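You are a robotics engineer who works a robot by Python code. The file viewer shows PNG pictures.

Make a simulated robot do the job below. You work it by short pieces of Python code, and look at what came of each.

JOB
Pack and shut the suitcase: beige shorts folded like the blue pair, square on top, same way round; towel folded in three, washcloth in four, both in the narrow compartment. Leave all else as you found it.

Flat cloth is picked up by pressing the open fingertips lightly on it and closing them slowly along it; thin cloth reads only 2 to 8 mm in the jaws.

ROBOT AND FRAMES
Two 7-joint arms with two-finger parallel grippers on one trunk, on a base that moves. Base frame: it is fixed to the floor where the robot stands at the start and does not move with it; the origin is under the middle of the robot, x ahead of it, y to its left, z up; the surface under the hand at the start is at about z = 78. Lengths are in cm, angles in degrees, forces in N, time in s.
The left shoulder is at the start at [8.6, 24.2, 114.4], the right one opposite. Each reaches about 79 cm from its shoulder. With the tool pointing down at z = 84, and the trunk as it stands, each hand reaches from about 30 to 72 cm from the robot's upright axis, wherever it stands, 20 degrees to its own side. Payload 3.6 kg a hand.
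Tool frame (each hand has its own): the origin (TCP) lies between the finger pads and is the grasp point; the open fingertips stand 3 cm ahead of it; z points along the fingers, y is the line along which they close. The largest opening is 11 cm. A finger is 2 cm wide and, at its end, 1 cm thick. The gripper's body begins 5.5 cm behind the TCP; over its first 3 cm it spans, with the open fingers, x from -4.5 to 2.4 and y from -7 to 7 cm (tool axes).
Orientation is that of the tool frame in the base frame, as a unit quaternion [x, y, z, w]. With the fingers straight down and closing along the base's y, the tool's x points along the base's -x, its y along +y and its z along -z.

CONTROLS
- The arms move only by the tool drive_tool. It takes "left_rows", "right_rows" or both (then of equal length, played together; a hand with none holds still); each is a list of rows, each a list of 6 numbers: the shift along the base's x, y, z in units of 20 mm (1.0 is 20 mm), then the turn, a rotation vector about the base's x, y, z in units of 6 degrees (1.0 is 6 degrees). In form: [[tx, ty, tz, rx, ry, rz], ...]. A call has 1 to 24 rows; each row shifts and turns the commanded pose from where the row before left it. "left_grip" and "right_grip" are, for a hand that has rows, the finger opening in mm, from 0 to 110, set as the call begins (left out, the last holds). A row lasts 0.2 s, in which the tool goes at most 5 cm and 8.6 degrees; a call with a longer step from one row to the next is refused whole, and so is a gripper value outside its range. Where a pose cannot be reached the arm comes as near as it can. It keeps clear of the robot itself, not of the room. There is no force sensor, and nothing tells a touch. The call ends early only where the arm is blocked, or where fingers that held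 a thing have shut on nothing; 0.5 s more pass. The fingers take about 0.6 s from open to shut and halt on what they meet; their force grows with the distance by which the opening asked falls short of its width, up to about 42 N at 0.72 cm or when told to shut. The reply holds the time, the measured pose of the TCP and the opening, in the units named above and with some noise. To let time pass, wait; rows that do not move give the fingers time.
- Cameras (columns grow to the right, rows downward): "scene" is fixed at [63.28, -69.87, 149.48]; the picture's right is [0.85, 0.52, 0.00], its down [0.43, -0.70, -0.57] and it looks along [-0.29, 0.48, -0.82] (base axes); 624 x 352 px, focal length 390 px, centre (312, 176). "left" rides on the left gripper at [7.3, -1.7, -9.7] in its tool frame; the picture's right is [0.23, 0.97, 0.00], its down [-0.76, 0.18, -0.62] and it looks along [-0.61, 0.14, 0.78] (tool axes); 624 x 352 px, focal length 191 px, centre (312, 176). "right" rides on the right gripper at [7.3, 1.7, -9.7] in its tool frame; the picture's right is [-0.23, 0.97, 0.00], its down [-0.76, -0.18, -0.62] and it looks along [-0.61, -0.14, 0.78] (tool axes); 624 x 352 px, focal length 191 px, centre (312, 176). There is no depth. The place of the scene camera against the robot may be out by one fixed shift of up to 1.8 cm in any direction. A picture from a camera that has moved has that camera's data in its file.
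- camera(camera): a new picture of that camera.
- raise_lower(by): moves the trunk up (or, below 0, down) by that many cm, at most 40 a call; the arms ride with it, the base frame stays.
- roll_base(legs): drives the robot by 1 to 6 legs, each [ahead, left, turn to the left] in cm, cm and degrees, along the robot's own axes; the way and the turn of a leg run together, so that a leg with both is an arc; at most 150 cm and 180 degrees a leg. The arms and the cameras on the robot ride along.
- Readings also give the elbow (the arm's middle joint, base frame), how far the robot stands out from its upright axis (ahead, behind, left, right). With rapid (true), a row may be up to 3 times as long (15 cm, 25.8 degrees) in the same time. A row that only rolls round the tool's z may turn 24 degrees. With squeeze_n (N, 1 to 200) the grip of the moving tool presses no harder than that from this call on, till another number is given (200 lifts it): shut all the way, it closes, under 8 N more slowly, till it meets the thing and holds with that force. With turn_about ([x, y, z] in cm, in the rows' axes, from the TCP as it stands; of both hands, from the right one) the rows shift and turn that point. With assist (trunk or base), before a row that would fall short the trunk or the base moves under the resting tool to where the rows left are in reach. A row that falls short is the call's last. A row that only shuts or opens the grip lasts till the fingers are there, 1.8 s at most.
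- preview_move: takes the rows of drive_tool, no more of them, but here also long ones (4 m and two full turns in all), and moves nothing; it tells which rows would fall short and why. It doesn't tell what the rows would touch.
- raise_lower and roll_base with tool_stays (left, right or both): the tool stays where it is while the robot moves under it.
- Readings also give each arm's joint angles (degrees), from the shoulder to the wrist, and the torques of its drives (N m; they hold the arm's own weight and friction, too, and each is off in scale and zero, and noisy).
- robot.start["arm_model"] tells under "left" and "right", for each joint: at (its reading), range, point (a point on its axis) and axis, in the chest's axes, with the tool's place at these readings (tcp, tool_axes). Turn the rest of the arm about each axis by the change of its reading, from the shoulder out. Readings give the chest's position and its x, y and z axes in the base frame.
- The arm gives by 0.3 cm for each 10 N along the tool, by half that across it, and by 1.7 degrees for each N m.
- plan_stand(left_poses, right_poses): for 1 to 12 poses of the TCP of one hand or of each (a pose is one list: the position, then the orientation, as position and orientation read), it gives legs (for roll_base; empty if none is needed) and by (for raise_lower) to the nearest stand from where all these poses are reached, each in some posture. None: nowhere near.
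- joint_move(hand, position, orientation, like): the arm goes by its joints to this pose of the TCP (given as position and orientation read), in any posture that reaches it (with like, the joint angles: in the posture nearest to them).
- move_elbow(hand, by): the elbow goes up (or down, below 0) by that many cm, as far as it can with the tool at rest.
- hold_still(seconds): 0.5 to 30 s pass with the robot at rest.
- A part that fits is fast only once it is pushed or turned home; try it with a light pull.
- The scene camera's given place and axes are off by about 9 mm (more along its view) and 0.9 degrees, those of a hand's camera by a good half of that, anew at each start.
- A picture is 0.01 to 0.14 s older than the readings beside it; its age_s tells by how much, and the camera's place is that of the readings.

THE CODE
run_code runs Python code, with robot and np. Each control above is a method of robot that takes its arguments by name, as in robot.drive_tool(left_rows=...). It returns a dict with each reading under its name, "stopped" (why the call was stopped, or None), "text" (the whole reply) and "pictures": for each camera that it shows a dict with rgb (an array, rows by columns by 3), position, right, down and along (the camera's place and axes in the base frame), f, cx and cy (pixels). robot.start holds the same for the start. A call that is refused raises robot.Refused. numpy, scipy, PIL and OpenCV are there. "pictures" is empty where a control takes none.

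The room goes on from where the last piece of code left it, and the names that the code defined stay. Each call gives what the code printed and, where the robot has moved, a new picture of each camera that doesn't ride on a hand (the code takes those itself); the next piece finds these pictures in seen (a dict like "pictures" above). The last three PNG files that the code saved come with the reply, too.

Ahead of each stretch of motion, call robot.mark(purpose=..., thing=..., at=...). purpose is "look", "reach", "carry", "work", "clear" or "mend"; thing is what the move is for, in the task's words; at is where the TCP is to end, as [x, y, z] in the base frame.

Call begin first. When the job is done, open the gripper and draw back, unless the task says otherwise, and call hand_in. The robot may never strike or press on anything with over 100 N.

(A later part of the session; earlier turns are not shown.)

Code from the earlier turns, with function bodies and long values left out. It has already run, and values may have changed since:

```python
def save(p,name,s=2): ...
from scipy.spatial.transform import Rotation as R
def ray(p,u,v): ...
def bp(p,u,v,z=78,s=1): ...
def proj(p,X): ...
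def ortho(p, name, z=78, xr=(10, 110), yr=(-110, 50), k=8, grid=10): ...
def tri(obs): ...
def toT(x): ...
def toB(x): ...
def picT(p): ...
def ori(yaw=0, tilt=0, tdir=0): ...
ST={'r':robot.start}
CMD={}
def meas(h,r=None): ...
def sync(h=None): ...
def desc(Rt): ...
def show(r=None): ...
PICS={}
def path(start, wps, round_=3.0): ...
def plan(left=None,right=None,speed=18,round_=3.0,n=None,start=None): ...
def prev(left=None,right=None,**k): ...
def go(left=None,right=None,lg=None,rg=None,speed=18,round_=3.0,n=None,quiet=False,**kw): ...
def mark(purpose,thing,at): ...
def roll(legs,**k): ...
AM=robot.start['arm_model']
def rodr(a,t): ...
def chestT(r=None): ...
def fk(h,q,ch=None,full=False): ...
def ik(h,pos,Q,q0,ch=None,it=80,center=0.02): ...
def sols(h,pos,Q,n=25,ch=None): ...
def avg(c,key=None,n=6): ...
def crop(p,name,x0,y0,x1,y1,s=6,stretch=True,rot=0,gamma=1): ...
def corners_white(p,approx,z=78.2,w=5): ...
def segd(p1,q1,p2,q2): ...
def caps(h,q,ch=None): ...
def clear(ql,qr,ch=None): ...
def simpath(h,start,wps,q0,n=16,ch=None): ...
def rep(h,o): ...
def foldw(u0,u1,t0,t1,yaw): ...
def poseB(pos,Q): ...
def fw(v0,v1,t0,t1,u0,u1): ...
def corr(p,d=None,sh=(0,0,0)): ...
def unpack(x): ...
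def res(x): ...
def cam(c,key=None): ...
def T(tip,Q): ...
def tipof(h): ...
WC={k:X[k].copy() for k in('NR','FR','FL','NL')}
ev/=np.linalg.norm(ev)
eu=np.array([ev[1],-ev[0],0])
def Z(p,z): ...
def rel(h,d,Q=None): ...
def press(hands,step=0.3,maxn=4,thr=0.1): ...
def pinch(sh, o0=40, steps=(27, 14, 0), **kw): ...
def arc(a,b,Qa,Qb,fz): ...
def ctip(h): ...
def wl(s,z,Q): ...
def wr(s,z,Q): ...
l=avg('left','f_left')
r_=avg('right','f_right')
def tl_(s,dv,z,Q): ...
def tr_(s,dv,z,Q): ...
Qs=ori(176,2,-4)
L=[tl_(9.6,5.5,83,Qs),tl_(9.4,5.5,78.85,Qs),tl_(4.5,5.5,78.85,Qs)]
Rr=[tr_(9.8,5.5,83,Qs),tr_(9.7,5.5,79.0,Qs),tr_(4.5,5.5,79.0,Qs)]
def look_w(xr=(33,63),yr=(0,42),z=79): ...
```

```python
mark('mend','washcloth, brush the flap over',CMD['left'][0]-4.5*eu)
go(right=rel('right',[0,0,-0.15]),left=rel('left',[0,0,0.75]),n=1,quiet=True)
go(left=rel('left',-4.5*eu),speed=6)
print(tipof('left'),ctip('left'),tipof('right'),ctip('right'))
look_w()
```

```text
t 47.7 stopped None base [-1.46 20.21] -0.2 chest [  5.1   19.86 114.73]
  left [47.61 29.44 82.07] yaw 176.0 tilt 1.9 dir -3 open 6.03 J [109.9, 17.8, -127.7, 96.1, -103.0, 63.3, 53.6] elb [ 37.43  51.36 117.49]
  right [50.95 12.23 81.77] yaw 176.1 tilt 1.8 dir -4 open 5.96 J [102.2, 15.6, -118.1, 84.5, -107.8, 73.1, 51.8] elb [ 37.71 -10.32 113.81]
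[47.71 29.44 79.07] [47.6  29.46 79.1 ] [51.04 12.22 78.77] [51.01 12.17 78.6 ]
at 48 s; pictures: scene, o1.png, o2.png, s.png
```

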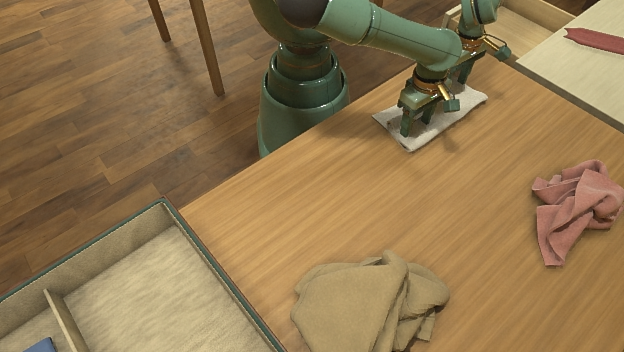

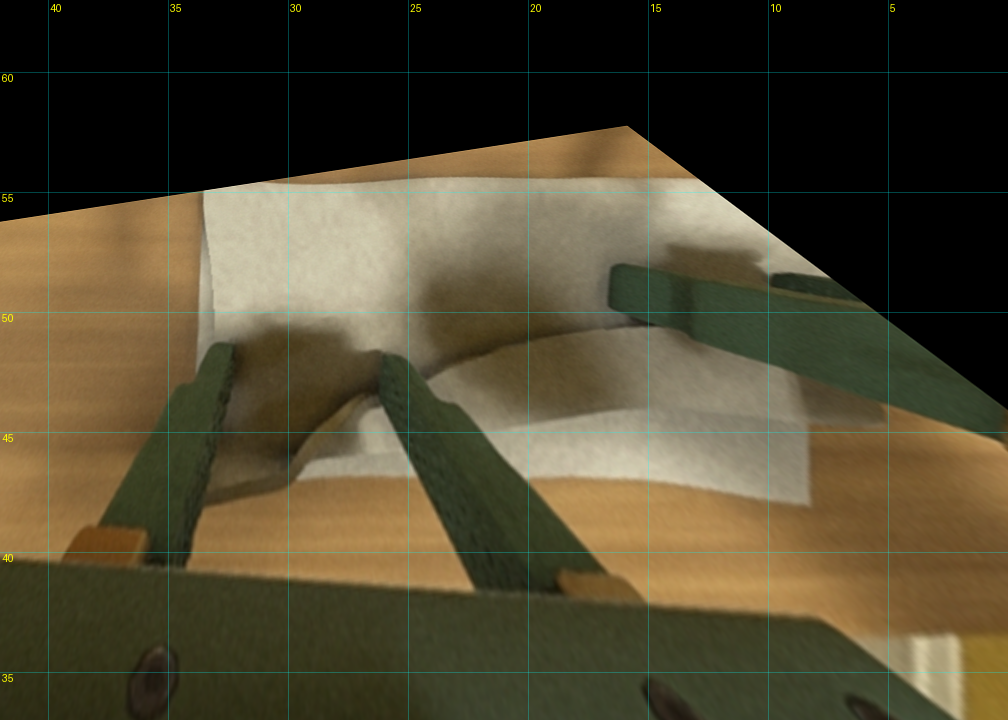

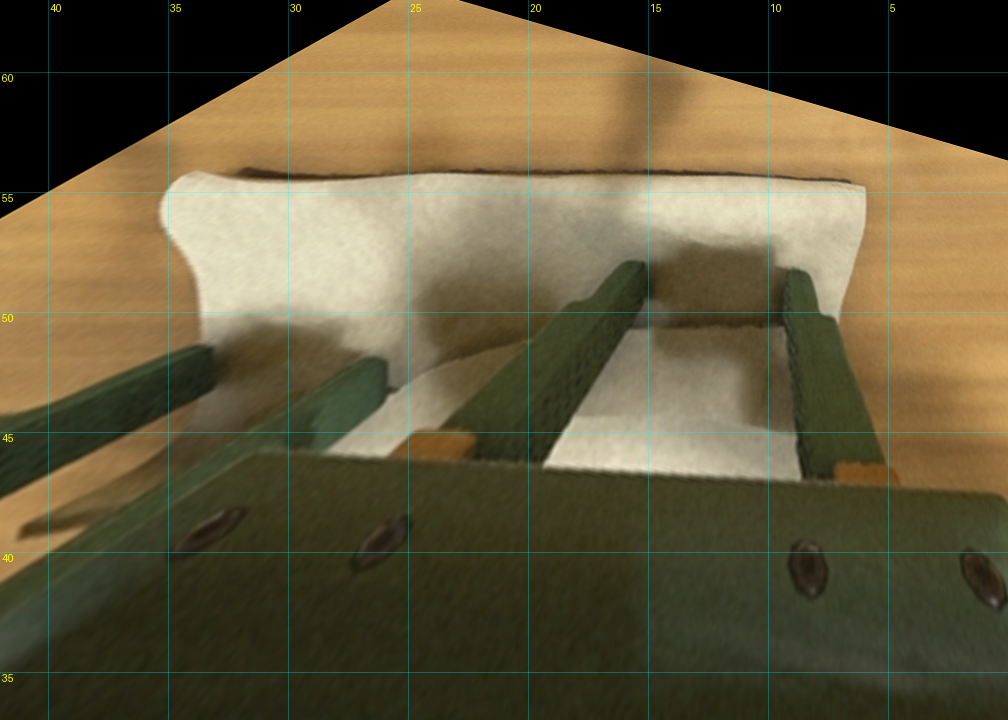

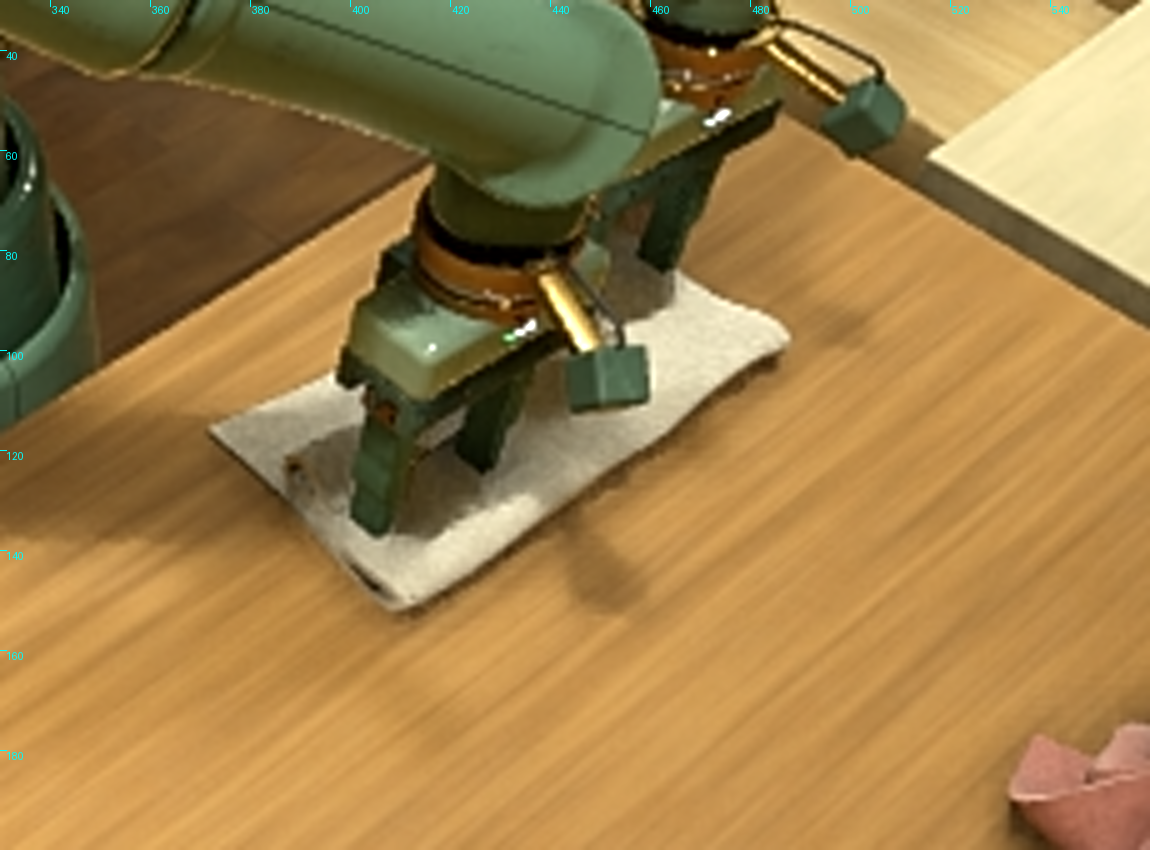

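```python
mark('mend','washcloth, brush the flap over',CMD['right'][0]-6*eu)
go(left=rel('left',[0,0,-0.65]),right=rel('right',[0,0,0.65]),n=1,quiet=True)
go(right=rel('right',-6*eu),speed=6)
print(tipof('left'),ctip('left'),tipof('right'),ctip('right'))
look_w(); save(PICS['e_right'],'o2.png')
```

```text
t 49.9 stopped None base [-1.46 20.21] -0.2 chest [  5.11  19.87 114.73]
  left [47.61 29.41 81.58] yaw 176.1 tilt 1.8 dir -11 open 6.03 J [109.1, 17.8, -127.7, 95.7, -103.1, 62.8, 53.6] elb [ 37.44  51.35 117.1 ]
  right [45.04 12.55 82.2 ] yaw 176.0 tilt 2.0 dir -6 open 5.96 J [104.1, 18.7, -118.9, 100.0, -114.2, 73.0, 65.4] elb [ 37.34 -11.94 114.8 ]
[47.7  29.39 78.58] [47.6  29.46 78.45] [45.15 12.54 79.2 ] [45.02 12.58 79.25]
at 50 s; pictures: scene, o1.png, s.png, o2.png
```

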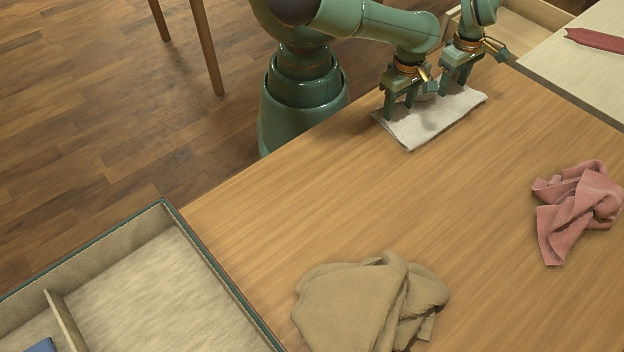

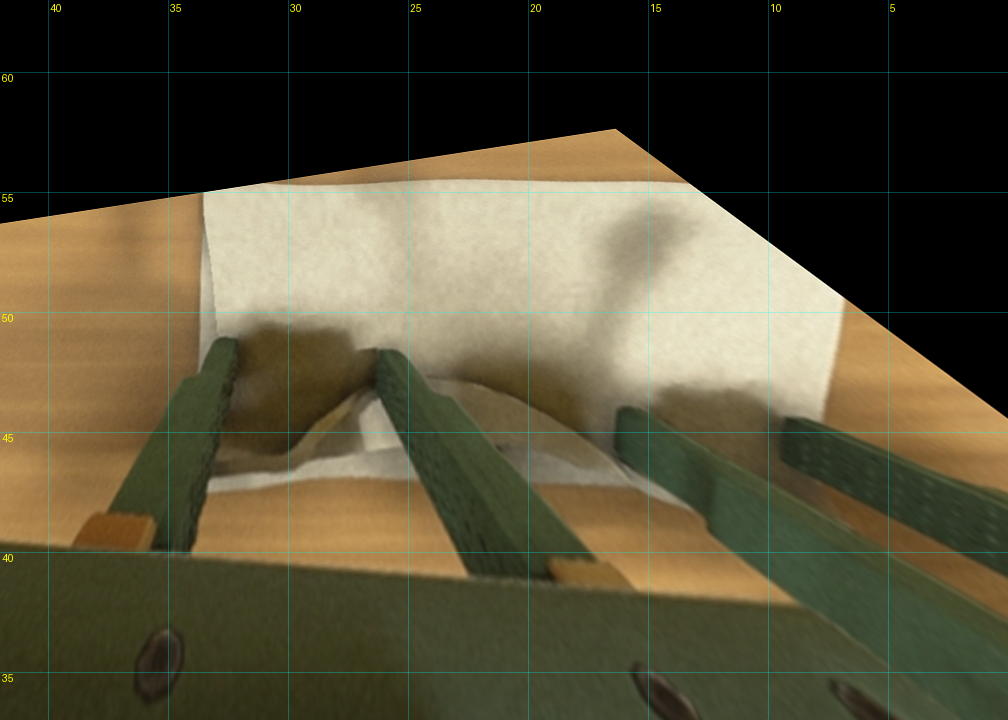

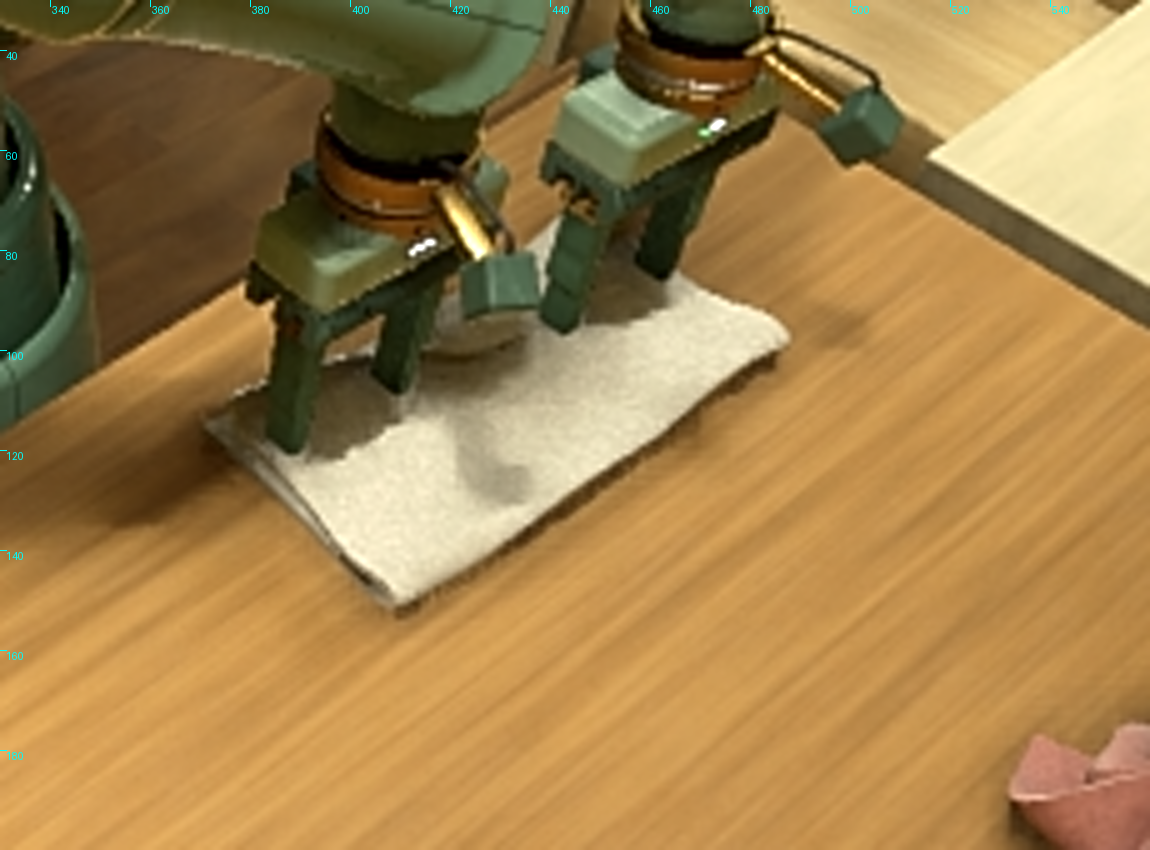

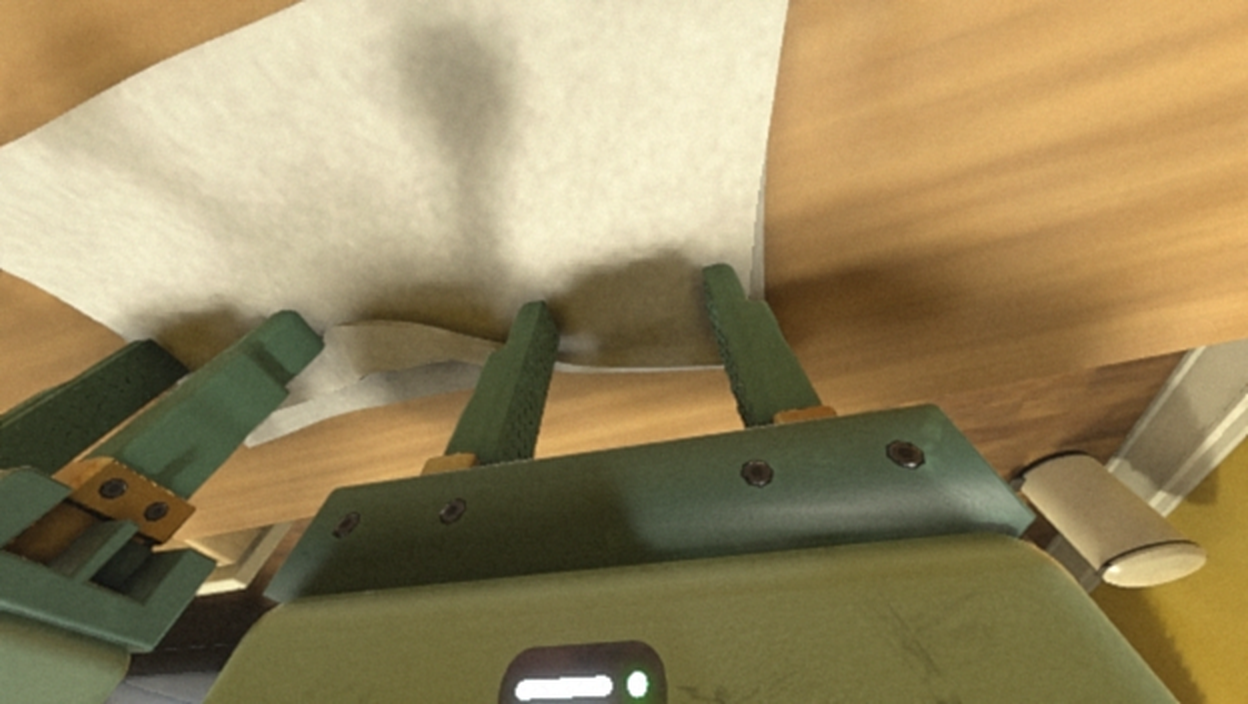

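```python
mark('mend','washcloth, brush the flap over',CMD['left'][0]-6*eu)
go(left=rel('left',[0,0,0.65]),right=rel('right',[0,0,-0.6]),n=1,quiet=True)
go(left=rel('left',-5.5*eu-0.7*ev),speed=6)
look_w(); save(PICS['e_right'],'o2.png')
```

```text
t 52.3 stopped None base [-1.46 20.21] -0.2 chest [  5.11  19.87 114.73]
  left [42.08 29.12 81.98] yaw 176.1 tilt 1.9 dir -6 open 6.03 J [111.2, 19.3, -128.6, 108.8, -110.7, 62.7, 67.2] elb [ 37.16  52.11 118.09]
  right [45.02 12.64 81.77] yaw 176.1 tilt 1.8 dir -7 open 5.96 J [103.5, 18.5, -118.9, 99.5, -114.4, 72.7, 65.4] elb [ 37.41 -11.8  114.49]
at 52 s; pictures: scene, o1.png, s.png, o2.png
```

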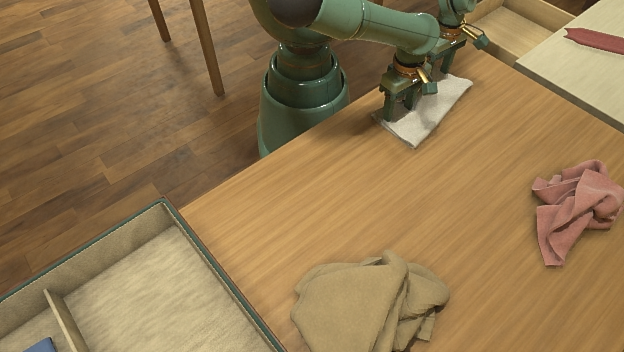

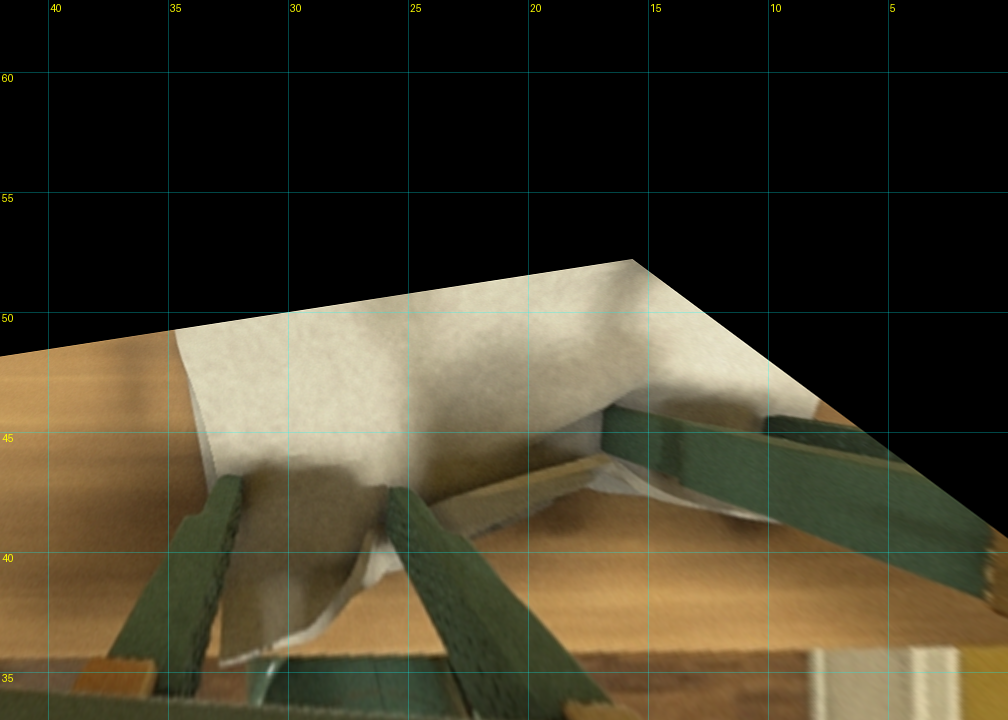

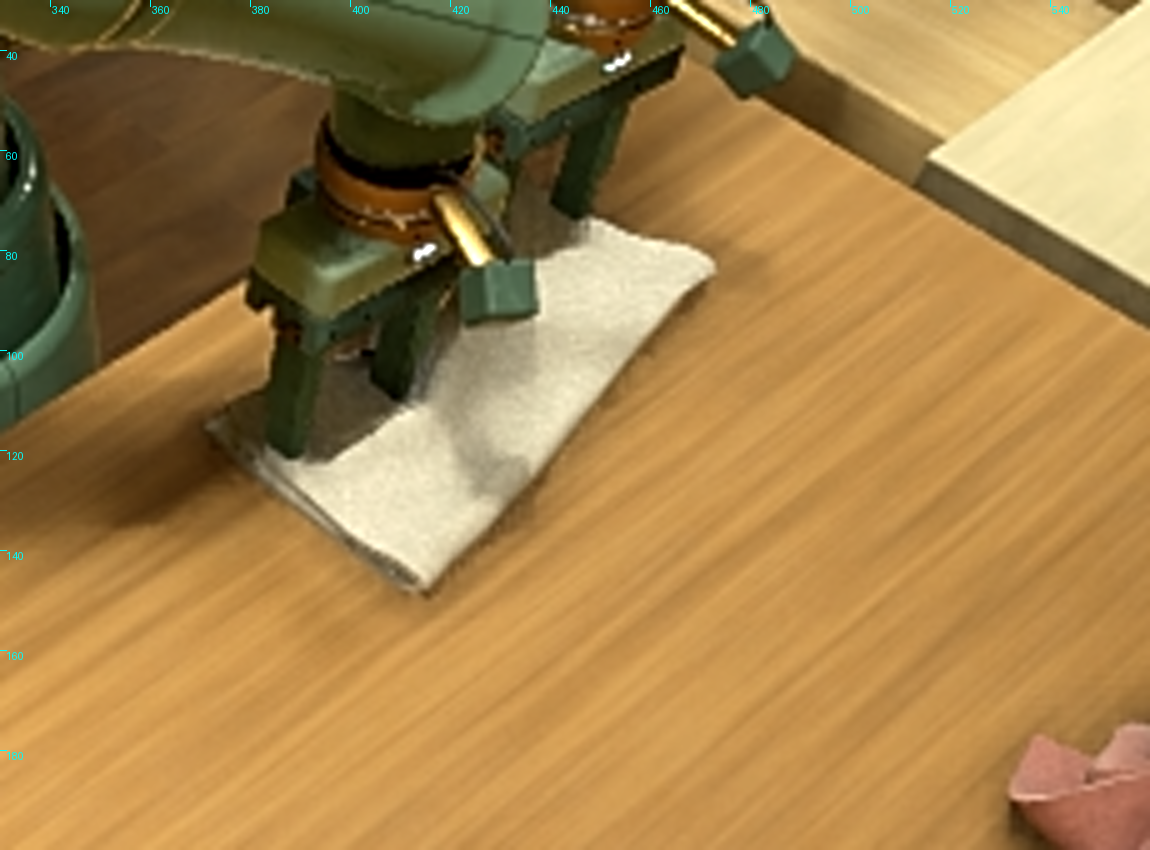

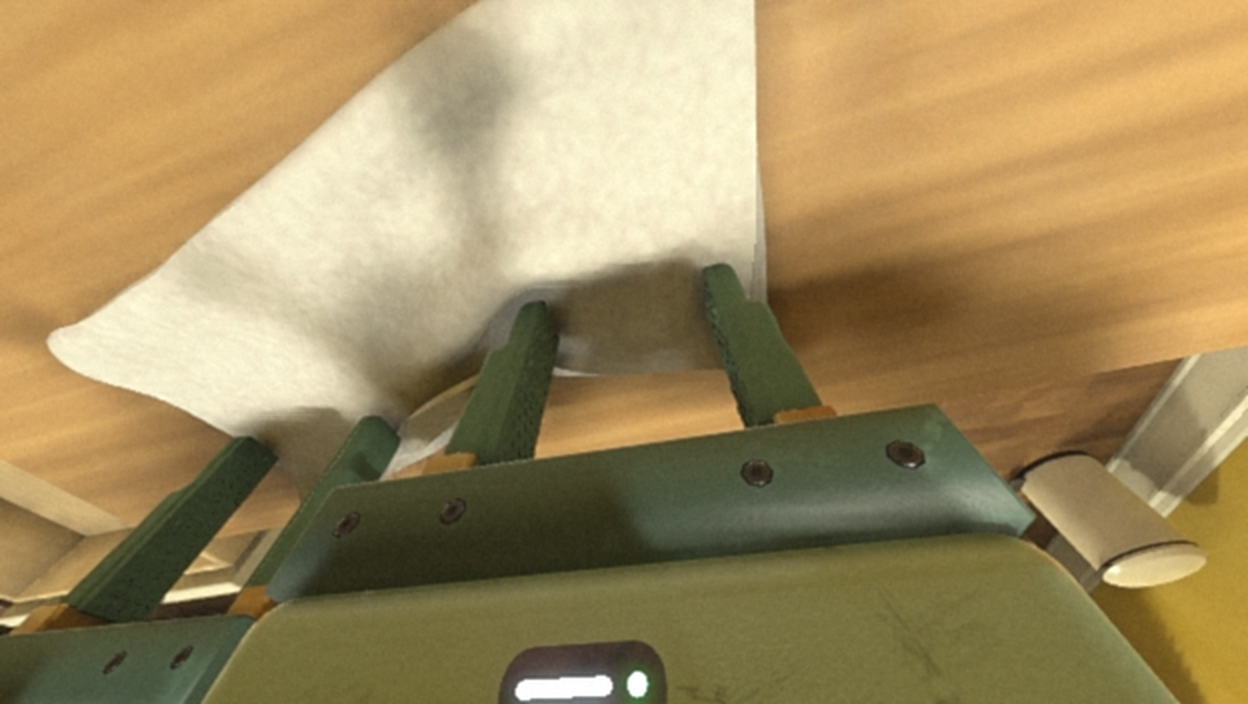

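```python
mark('mend','washcloth, straighten',CMD['left'][0]+6.5*eu+[0,0,7])
go(left=rel('left',[0,0,-0.35])+rel('left',6.3*eu+0.7*ev+[0,0,-0.35])+rel('left',6.3*eu+0.7*ev+[0,0,7]),speed=8,round_=0.2)
look_w(); save(PICS['e_right'],'o2.png')
```

```text
t 54.8 stopped None base [-1.46 20.21] -0.2 chest [  5.09  19.88 114.82]
  left [48.37 29.41 89.02] yaw 176.0 tilt 1.8 dir -4 open 6.03 J [117.6, 19.8, -124.6, 98.3, -97.5, 69.9, 47.7] elb [ 36.49  52.3  121.7 ]
  right [45.03 12.64 81.77] yaw 176.0 tilt 1.8 dir -7 open 5.96 J [103.3, 18.5, -119.0, 99.3, -114.4, 72.7, 65.4] elb [ 37.41 -11.8  114.49]
at 55 s; pictures: scene, o1.png, s.png, o2.png
```

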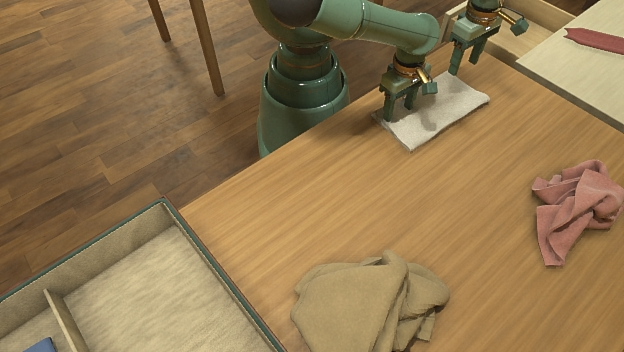

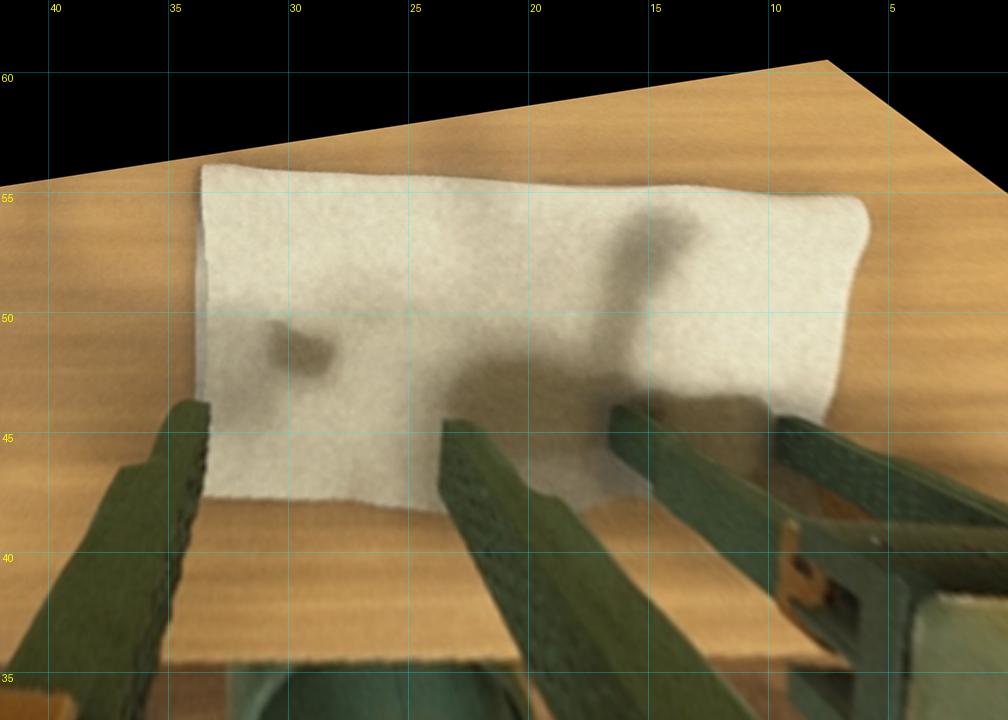

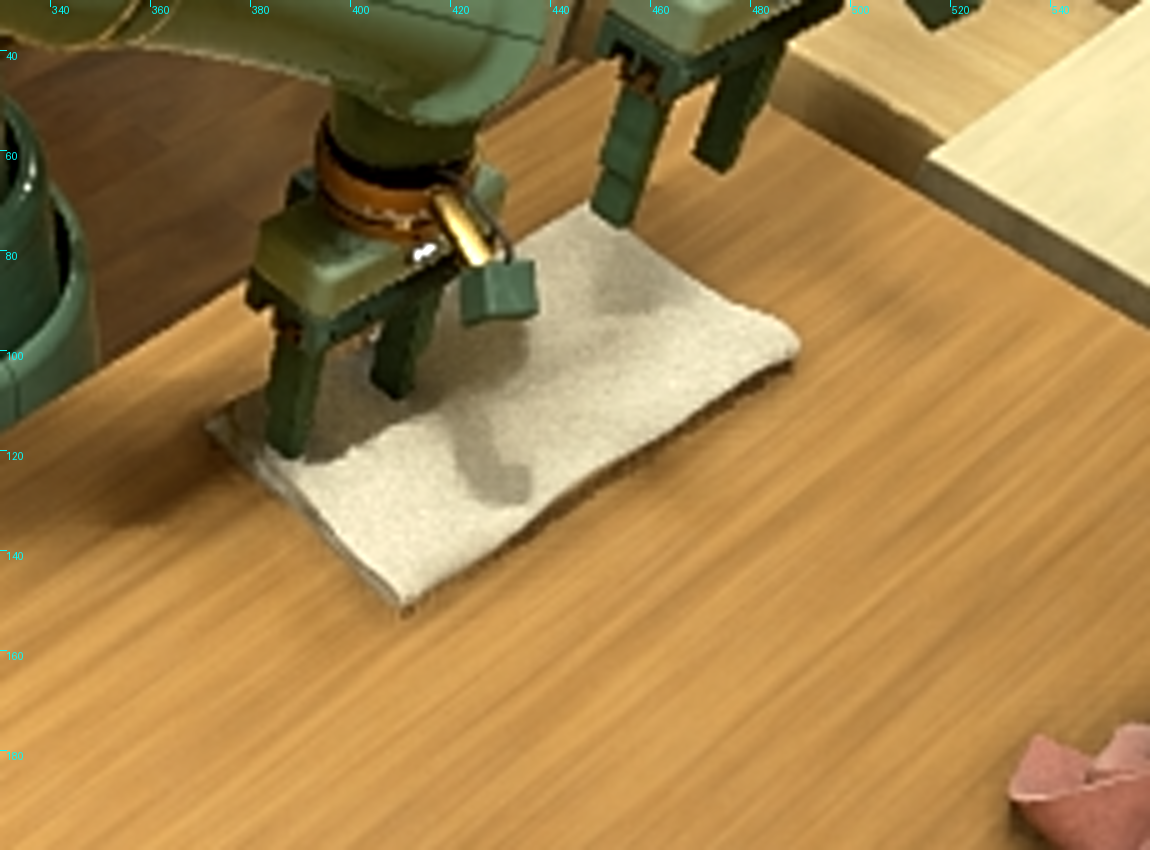

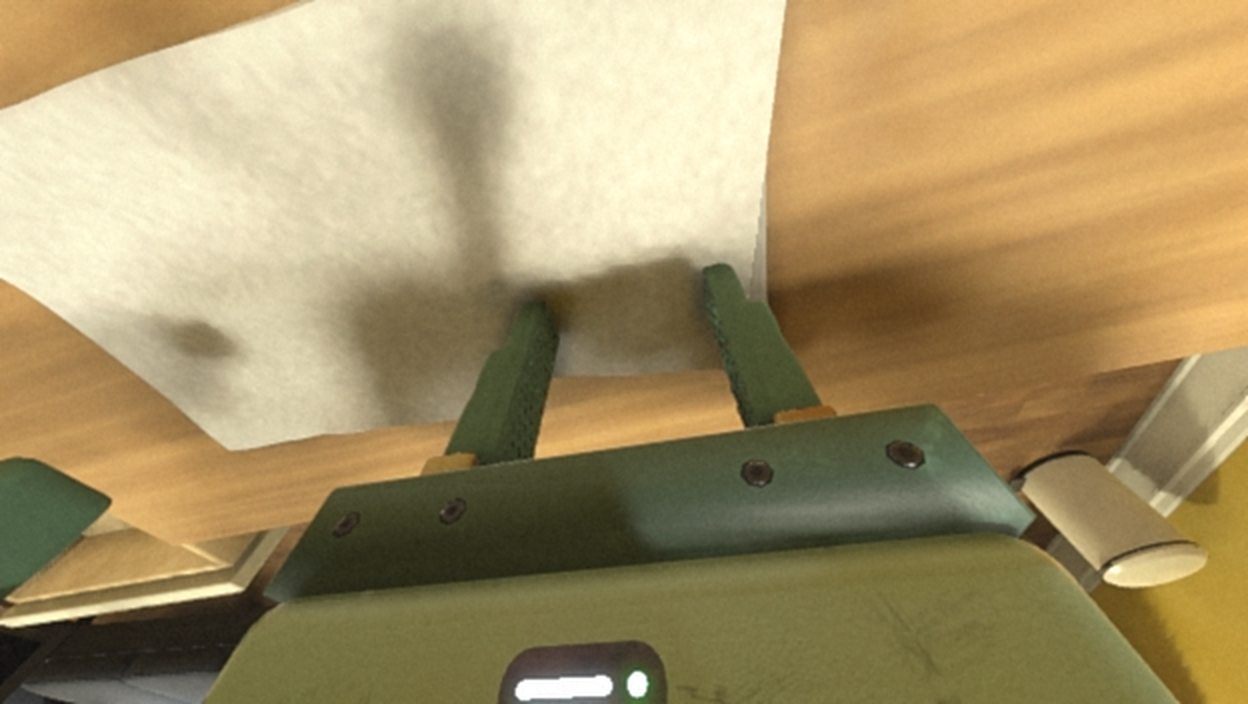

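```python
c_now,C_now=chestT()
CH0=robot.start['chest position']; CA0=np.array(robot.start['chest axes']).T
def chest_at(u,v,hd,dz=0):
    Rz=R.from_euler('z',hd,degrees=True).as_matrix(); return np.array([u,v,0])+Rz@np.array([6.66,0,114.8+dz]),Rz@CA0
def margin(h,o):
    Qs=np.array([a[0] for a in o]); m=AM[h]['rg']; mg=np.minimum(Qs-m[:,0],m[:,1]-Qs).min(0); return max(a[1] for a in o),mg
qr=ST['r']['right_joint angles']
for yaw in(-92,88):
  for nm,q0 in(('unfl',[97,34,-110,90,-116,81,-56 if yaw<0 else 121]),('flip',[77,36,-81,90,103,-103,-4 if yaw>0 else 160])):
    for base in[(10,25,0),(8,20,20),(8,15,35),(12,22,20),(10,10,50)]:
        ch=chest_at(*base)
        st=T([48.5,7.8,78.7],ori(yaw,48,88)); w=[T([49,20,88],ori(yaw,5,-92)),T([49.3,30,80.5],ori(yaw,45,-92))]
        q,e,el=ik('right',*T([49,20,88],ori(yaw)),q0,ch)
        o1=simpath('right',w[0],[st],q,6,ch); o2=simpath('right',w[0],[w[1]],q,6,ch)
        e,mg=margin('right',o1+o2); print(yaw,nm,base,'err %.1f'%e,np.round(mg),np.round(o1[-1][0]),np.round(o2[-1][0]))
```

```text
-92 unfl (10, 25, 0) err 12.0 [55.  0. 21. 18. 34. 28. 93.] [ 48.  68. -70. 115. -87.  48. -79.] [  92.  -23. -126.   50. -130.  136.  -56.]
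-92 unfl (8, 20, 20) err 0.0 [57.  4. 14.  7. 30. 41. 91.] [ 21.  89. -57. 125. -66.  20. -81.] [  99.  -19. -133.   59. -107.  123.  -41.]
-92 unfl (8, 15, 35) err 1.8 [ 59.  18.  16.   0.  22.  44. 141.] [  12.  100.  -67.  132. -105.  -13.  -23.] [ 101.   -5. -131.   67. -104.  120.  -31.]
-92 unfl (12, 22, 20) err 1.8 [56.  7. 16.  0. 24. 46. 69.] [  25.   94.  -70.  130.  -44.   13. -103.] [ 102.  -16. -131.   73. -103.  118.  -28.]
-92 unfl (10, 10, 50) err 12.7 [ 62.  26.   4.   0.   1.  47. 125.] [  63.  108. -130.  138.  -83.  -21.  -47.] [ 101.   10. -128.   77. -101.  117.  -19.]
-92 flip (10, 25, 0) err 19.6 [24.  0.  0. 15.  0. 67.  0.] [ 52.  68. -74. 115. 120. -46. 125.] [ 114.  -23. -147.   62.  164.  -97.  172.]
-92 flip (8, 20, 20) err 75.1 [ 0.  0.  0.  0.  0. 62.  0.] [ 82. 111. -91. 144. 164.  55. -36.] [ 111.  -23. -147.   61.  164. -102.  172.]
-92 flip (8, 15, 35) err 76.2 [0. 0. 0. 0. 0. 9. 0.] [ 170.  147. -133.  144.  164.  155. -129.] [ 112.  -23. -147.   65.  164. -101.  172.]
-92 flip (12, 22, 20) err 65.8 [0. 0. 0. 0. 0. 3. 0.] [ 170.  147. -142.  138.  164.  161. -140.] [ 120.  -23. -147.   76.  164.  -89.  172.]
-92 flip (10, 10, 50) err 56.2 [0. 0. 0. 0. 0. 0. 0.] [ 170.  147. -116.  144.  164.  164. -133.] [ 117.  -16. -147.   76.  164.  -92.  172.]
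88 unfl (10, 25, 0) err 11.6 [63.  0. 23. 18. 29. 27. 16.] [ 42.  67. -62. 115. -90.  51. 101.] [  91.  -23. -124.   50. -133.  137.  122.]
88 unfl (8, 20, 20) err 0.0 [66.  5. 17.  7. 22. 38.  8.] [ -0.  88. -36. 125. -68.  21. 100.] [  98.  -18. -130.   59. -112.  126.  138.]
88 unfl (8, 15, 35) err 2.6 [58. 20. 20.  0. 17. 40.  0.] [ -8. 103. -50. 132. -97. -18. 153.] [  99.   -3. -127.   67. -110.  124.  148.]
88 unfl (12, 22, 20) err 1.7 [68.  9. 20.  0. 17. 41.  3.] [ 10.  95. -56. 130. -37.  12.  71.] [  99.  -14. -127.   73. -110.  123.  151.]
88 unfl (10, 10, 50) err 11.7 [49.  4.  0.  0. 11. 33.  0.] [  92.  122. -147.  138.  -67.    1.   99.] [  97.   12. -122.   77. -110.  123.  159.]
88 flip (10, 25, 0) err 9.2 [ 66.   0.  32.  18.  16.  13. 115.] [ 29.  62. -45. 115. 114. -60. -48.] [  85.  -23. -114.   48.  148. -151.   57.]
88 flip (8, 20, 20) err 0.0 [ 66.   9.  28.   7.  11.  26. 102.] [ 14.  88. -51. 125. 124. -20. -70.] [  92.  -14. -119.   59.  153. -138.   57.]
88 flip (8, 15, 35) err 1.8 [ 67.  23.  29.   0.   9.  31. 108.] [  54.  100. -105.  132.   33.    5.    7.] [  94.   -0. -118.   67.  155. -133.   62.]
88 flip (12, 22, 20) err 1.7 [64. 12. 26.  0. 11. 34. 80.] [ 39.  94. -84. 130. 138. -14. -92.] [  95.  -11. -121.   73.  153. -130.   62.]
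88 flip (10, 10, 50) err 12.7 [69. 37. 30.  0.  9. 36. 34.] [ 16. 103. -91. 138. -77. -37. 138.] [  95.   14. -117.   77.  155. -128.   69.]
at 55 s; pictures: none, as the robot has not moved
```

```python
def basepose():
    c,C=chestT(); hd=np.degrees(np.arctan2(-C[0,1],C[1,1])); b=toT([*ST['r']['robot x, y, heading'][:2],0])
    return np.array([b[0],b[1],hd])
def leg_to(u,v,hd):
    b=basepose(); th=np.radians(hd-b[2]); d=R.from_euler('z',-b[2],degrees=True).apply([u-b[0],v-b[1],0])[:2]
    if abs(th)>1e-3:
        V=np.array([[np.sin(th),-(1-np.cos(th))],[1-np.cos(th),np.sin(th)]])/th; d=np.linalg.solve(V,d)
    return [float(d[0]),float(d[1]),float(np.degrees(th))]
def before(pose,tgt):
    # where the hand must be now so that it is at pose once the base stands at tgt
    b=basepose(); Rz=R.from_euler('z',b[2]-tgt[2],degrees=True)
    return (Rz.apply(np.array(pose[0])-[tgt[0],tgt[1],0])+[b[0],b[1],0],Rz*pose[1])
tg=(6.5,20,20)
hov=T([48.5,5,87],ori(-92,42,88))
Rr=[(CMD['right'][0]+[0,0,7],None),before(hov,tg)]
L=[(CMD['left'][0]+[0,3,7],None),before(([42,58,106],ori(180)),tg)]
print(Rr[-1][0],L[-1][0]); r=prev(left=L,right=Rr)
if 'every row' in r['text']:
    mark('reach','washcloth, right edge',hov[0])
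    go(left=L,right=Rr,lg=80,rg=42,speed=20)
    roll([leg_to(*tg)])
    save(cam('right','g_right'),'r.png'); ortho(PICS['g_right'],'o2.png',z=78.7,xr=(33,63),yr=(0,42),k=24,grid=5); ortho(avg('scene','g_scene'),'o1.png',z=78.7,xr=(33,63),yr=(0,42),k=24,grid=5)
```

```text
[ 32.06 -10.18  89.23] [ 44.94  43.68 106.  ]
every row is in reach
t 58.3 stopped None base [-1.47 20.22] -0.2 chest [  5.14  19.85 114.72]
  left [ 45.01  43.62 105.89] yaw 159.8 tilt 0.3 dir -27 open 8.03 J [143.6, 45.7, -125.6, 110.0, -92.1, 94.4, 4.0] elb [ 25.47  64.66 129.09]
  right [ 32.2  -10.19  89.21] yaw -112.2 tilt 42.1 dir 68 open 4.26 J [109.4, 101.8, -122.8, 133.5, -88.0, 48.6, -64.4] elb [  3.24 -35.31 112.21]
t 60.0 stopped None base [ 6.71 19.57] 19.6 chest [ 12.71  21.92 114.72]
  left [ 42.04  57.87 105.95] yaw 180.0 tilt 0.2 dir 10 open 8.03 J [143.6, 45.7, -125.6, 109.9, -92.0, 94.5, 4.0] elb [ 16.59  70.95 129.2 ]
  right [48.46  2.94 89.21] yaw -92.3 tilt 42.0 dir 88 open 4.26 J [109.4, 101.7, -122.8, 133.5, -88.1, 48.7, -64.3] elb [ 29.89 -30.55 112.21]
at 60 s; pictures: scene, r.png, o2.png, o1.png
```

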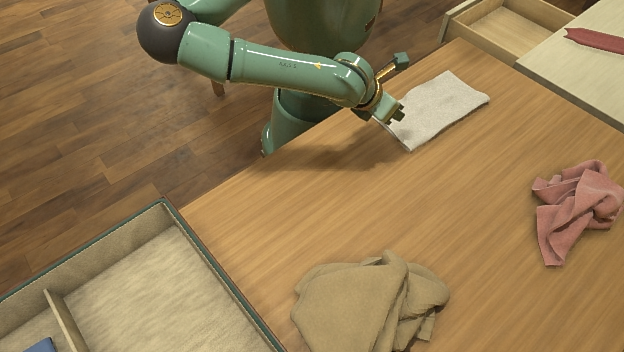

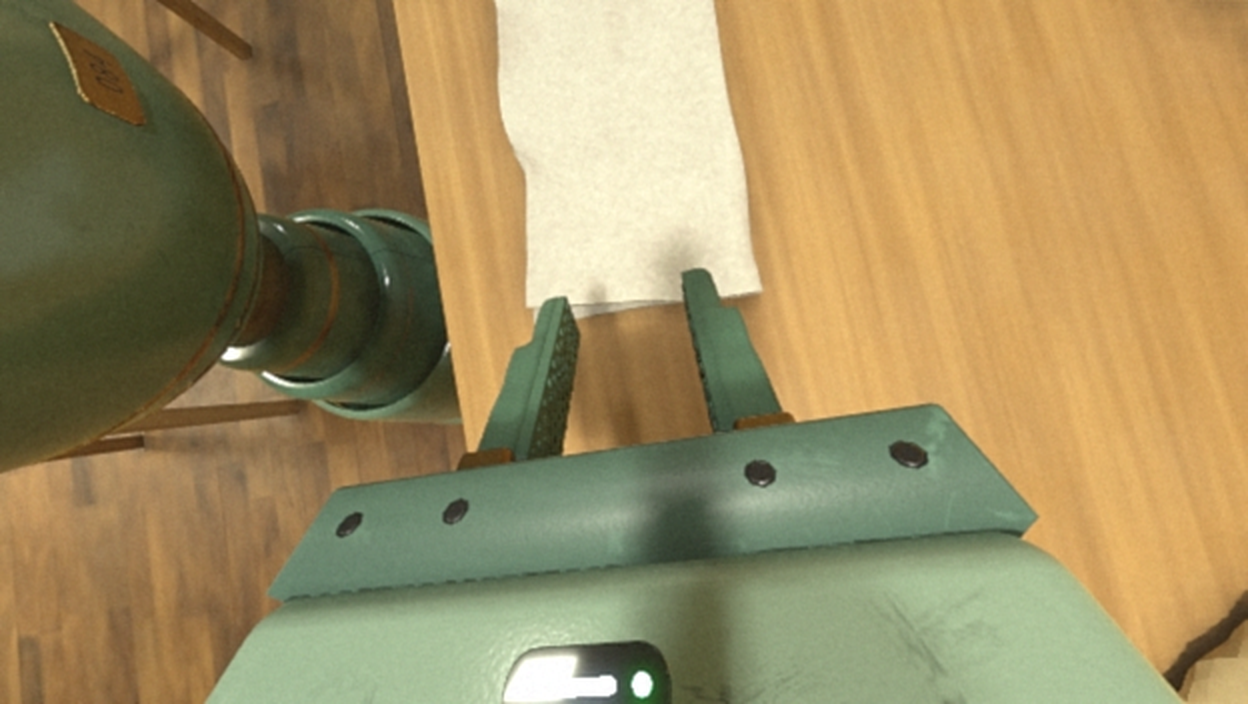

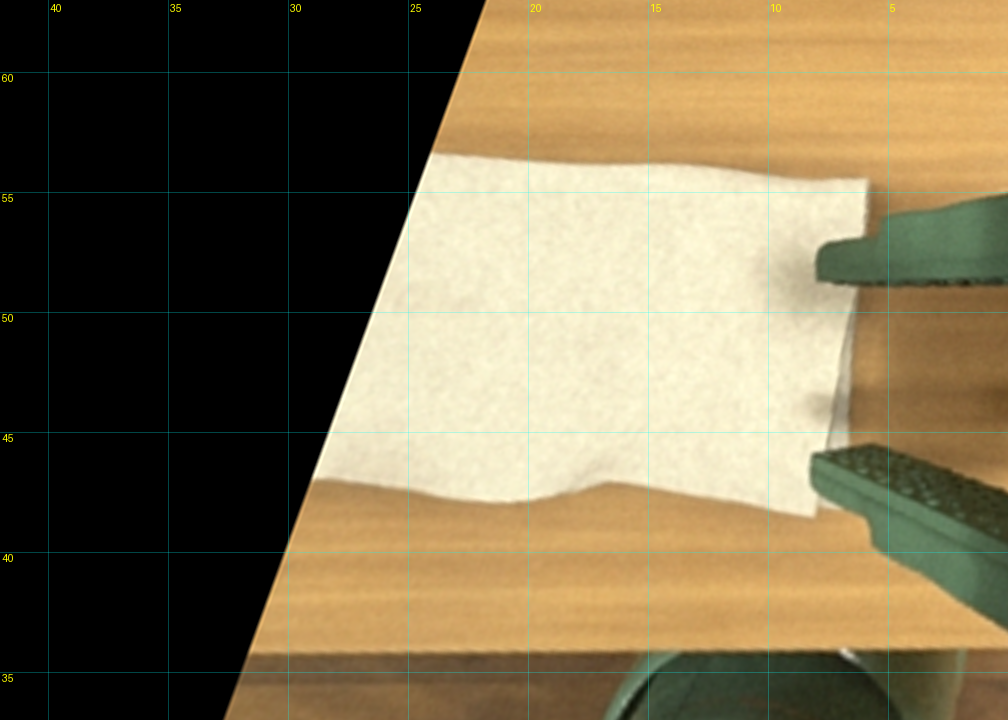

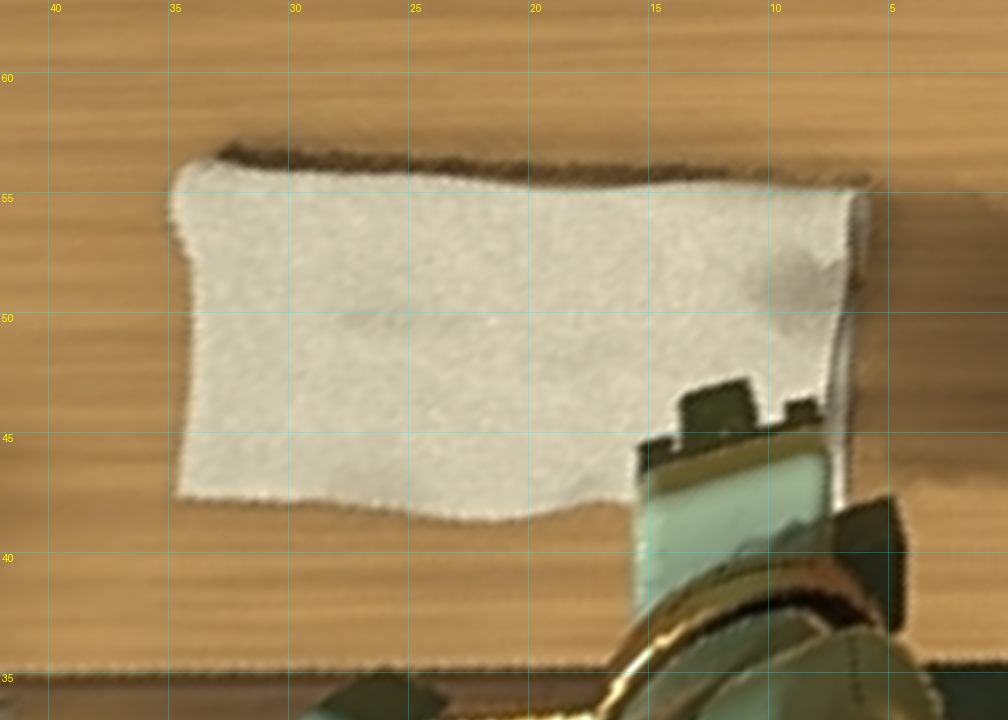

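```python
Qa=ori(-93,45,87); Qb=ori(-93,48,-93)
ga=np.array([48.6,8.7,79.7])
Rr=[T(Z(ga,82),Qa),T(ga,Qa)]
r=prev(right=Rr+[T([48.8,12,84],ori(-93,30,87)),T([49.1,20,88],ori(-93,10,-93)),T([49.4,26,84.5],ori(-93,40,-93)),T([49.5,30,81],Qb)],n=24)
mark('reach','washcloth, right edge',Rr[-1][0])
go(right=Rr,rg=45,speed=12,quiet=True)
press(['right'],0.3,4,thr=0.12)
save(cam('right'),'r0.png')
```

```text
every row is in reach
right tip [48.68  8.74 79.43] dz 0.03 [4.81, 0.89, 5.42, 2.06, 0.12, -0.29, -0.04]
right tip [48.68  8.77 79.17] dz 0.07 [4.66, 1.89, 5.05, 1.84, 0.02, -0.09, -0.05]
right tip [48.66  8.73 79.12] dz 0.31 [2.5, 1.36, 2.93, 0.27, -0.17, 0.25, -0.1]
at 63 s; pictures: scene, r0.png
```

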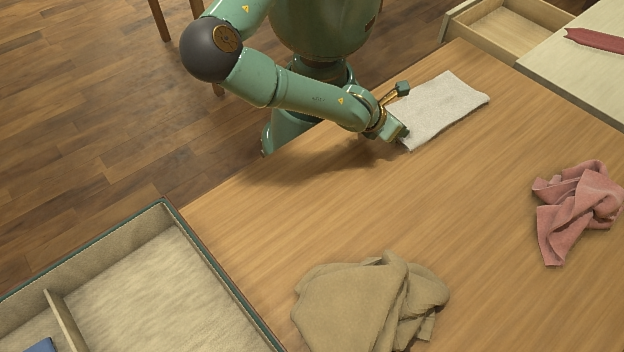

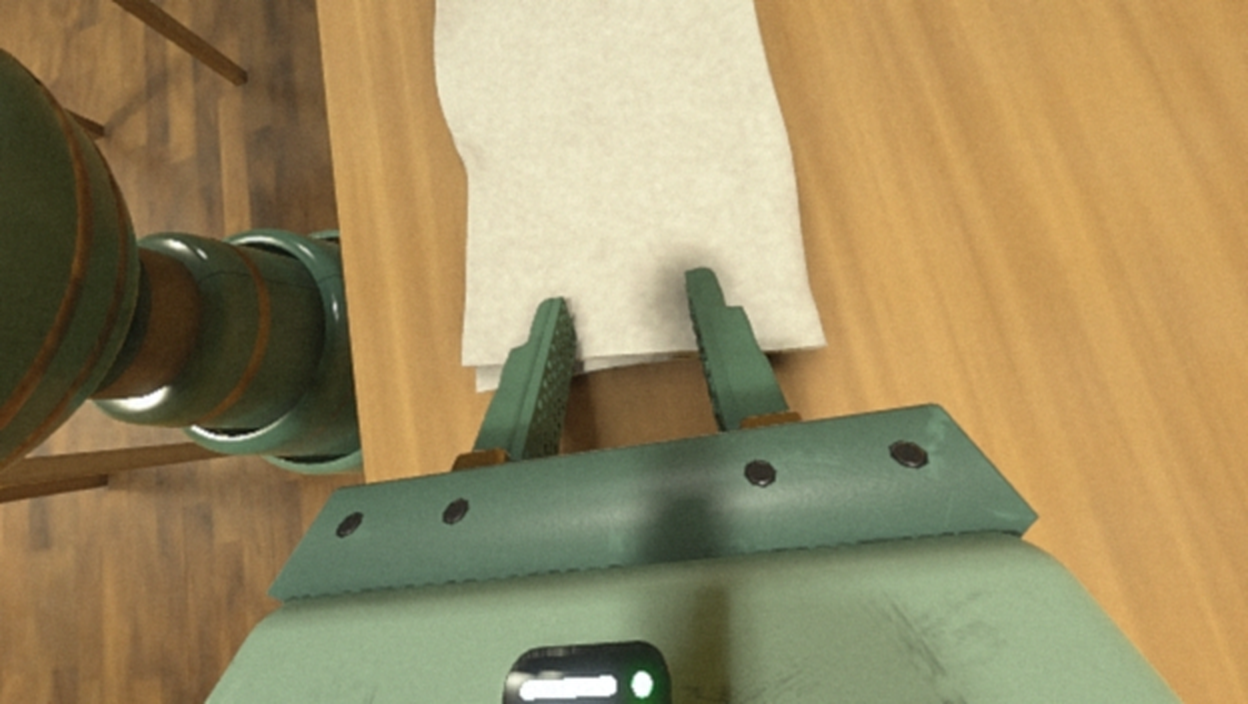

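```python
mark('work','washcloth, pinch the doubled edge',CMD['right'][0])
pinch({'right':[0,0,0.03]},45,(30,16,0))
save(cam('right'),'r0.png')
```

```text
30 [('right', 2.81, array([48.7 ,  8.76, 79.11]))]
16 [('right', 1.54, array([48.63,  8.82, 79.14]))]
0 [('right', 0.87, array([48.61,  8.83, 79.15]))]
at 70 s; pictures: scene, r0.png
```

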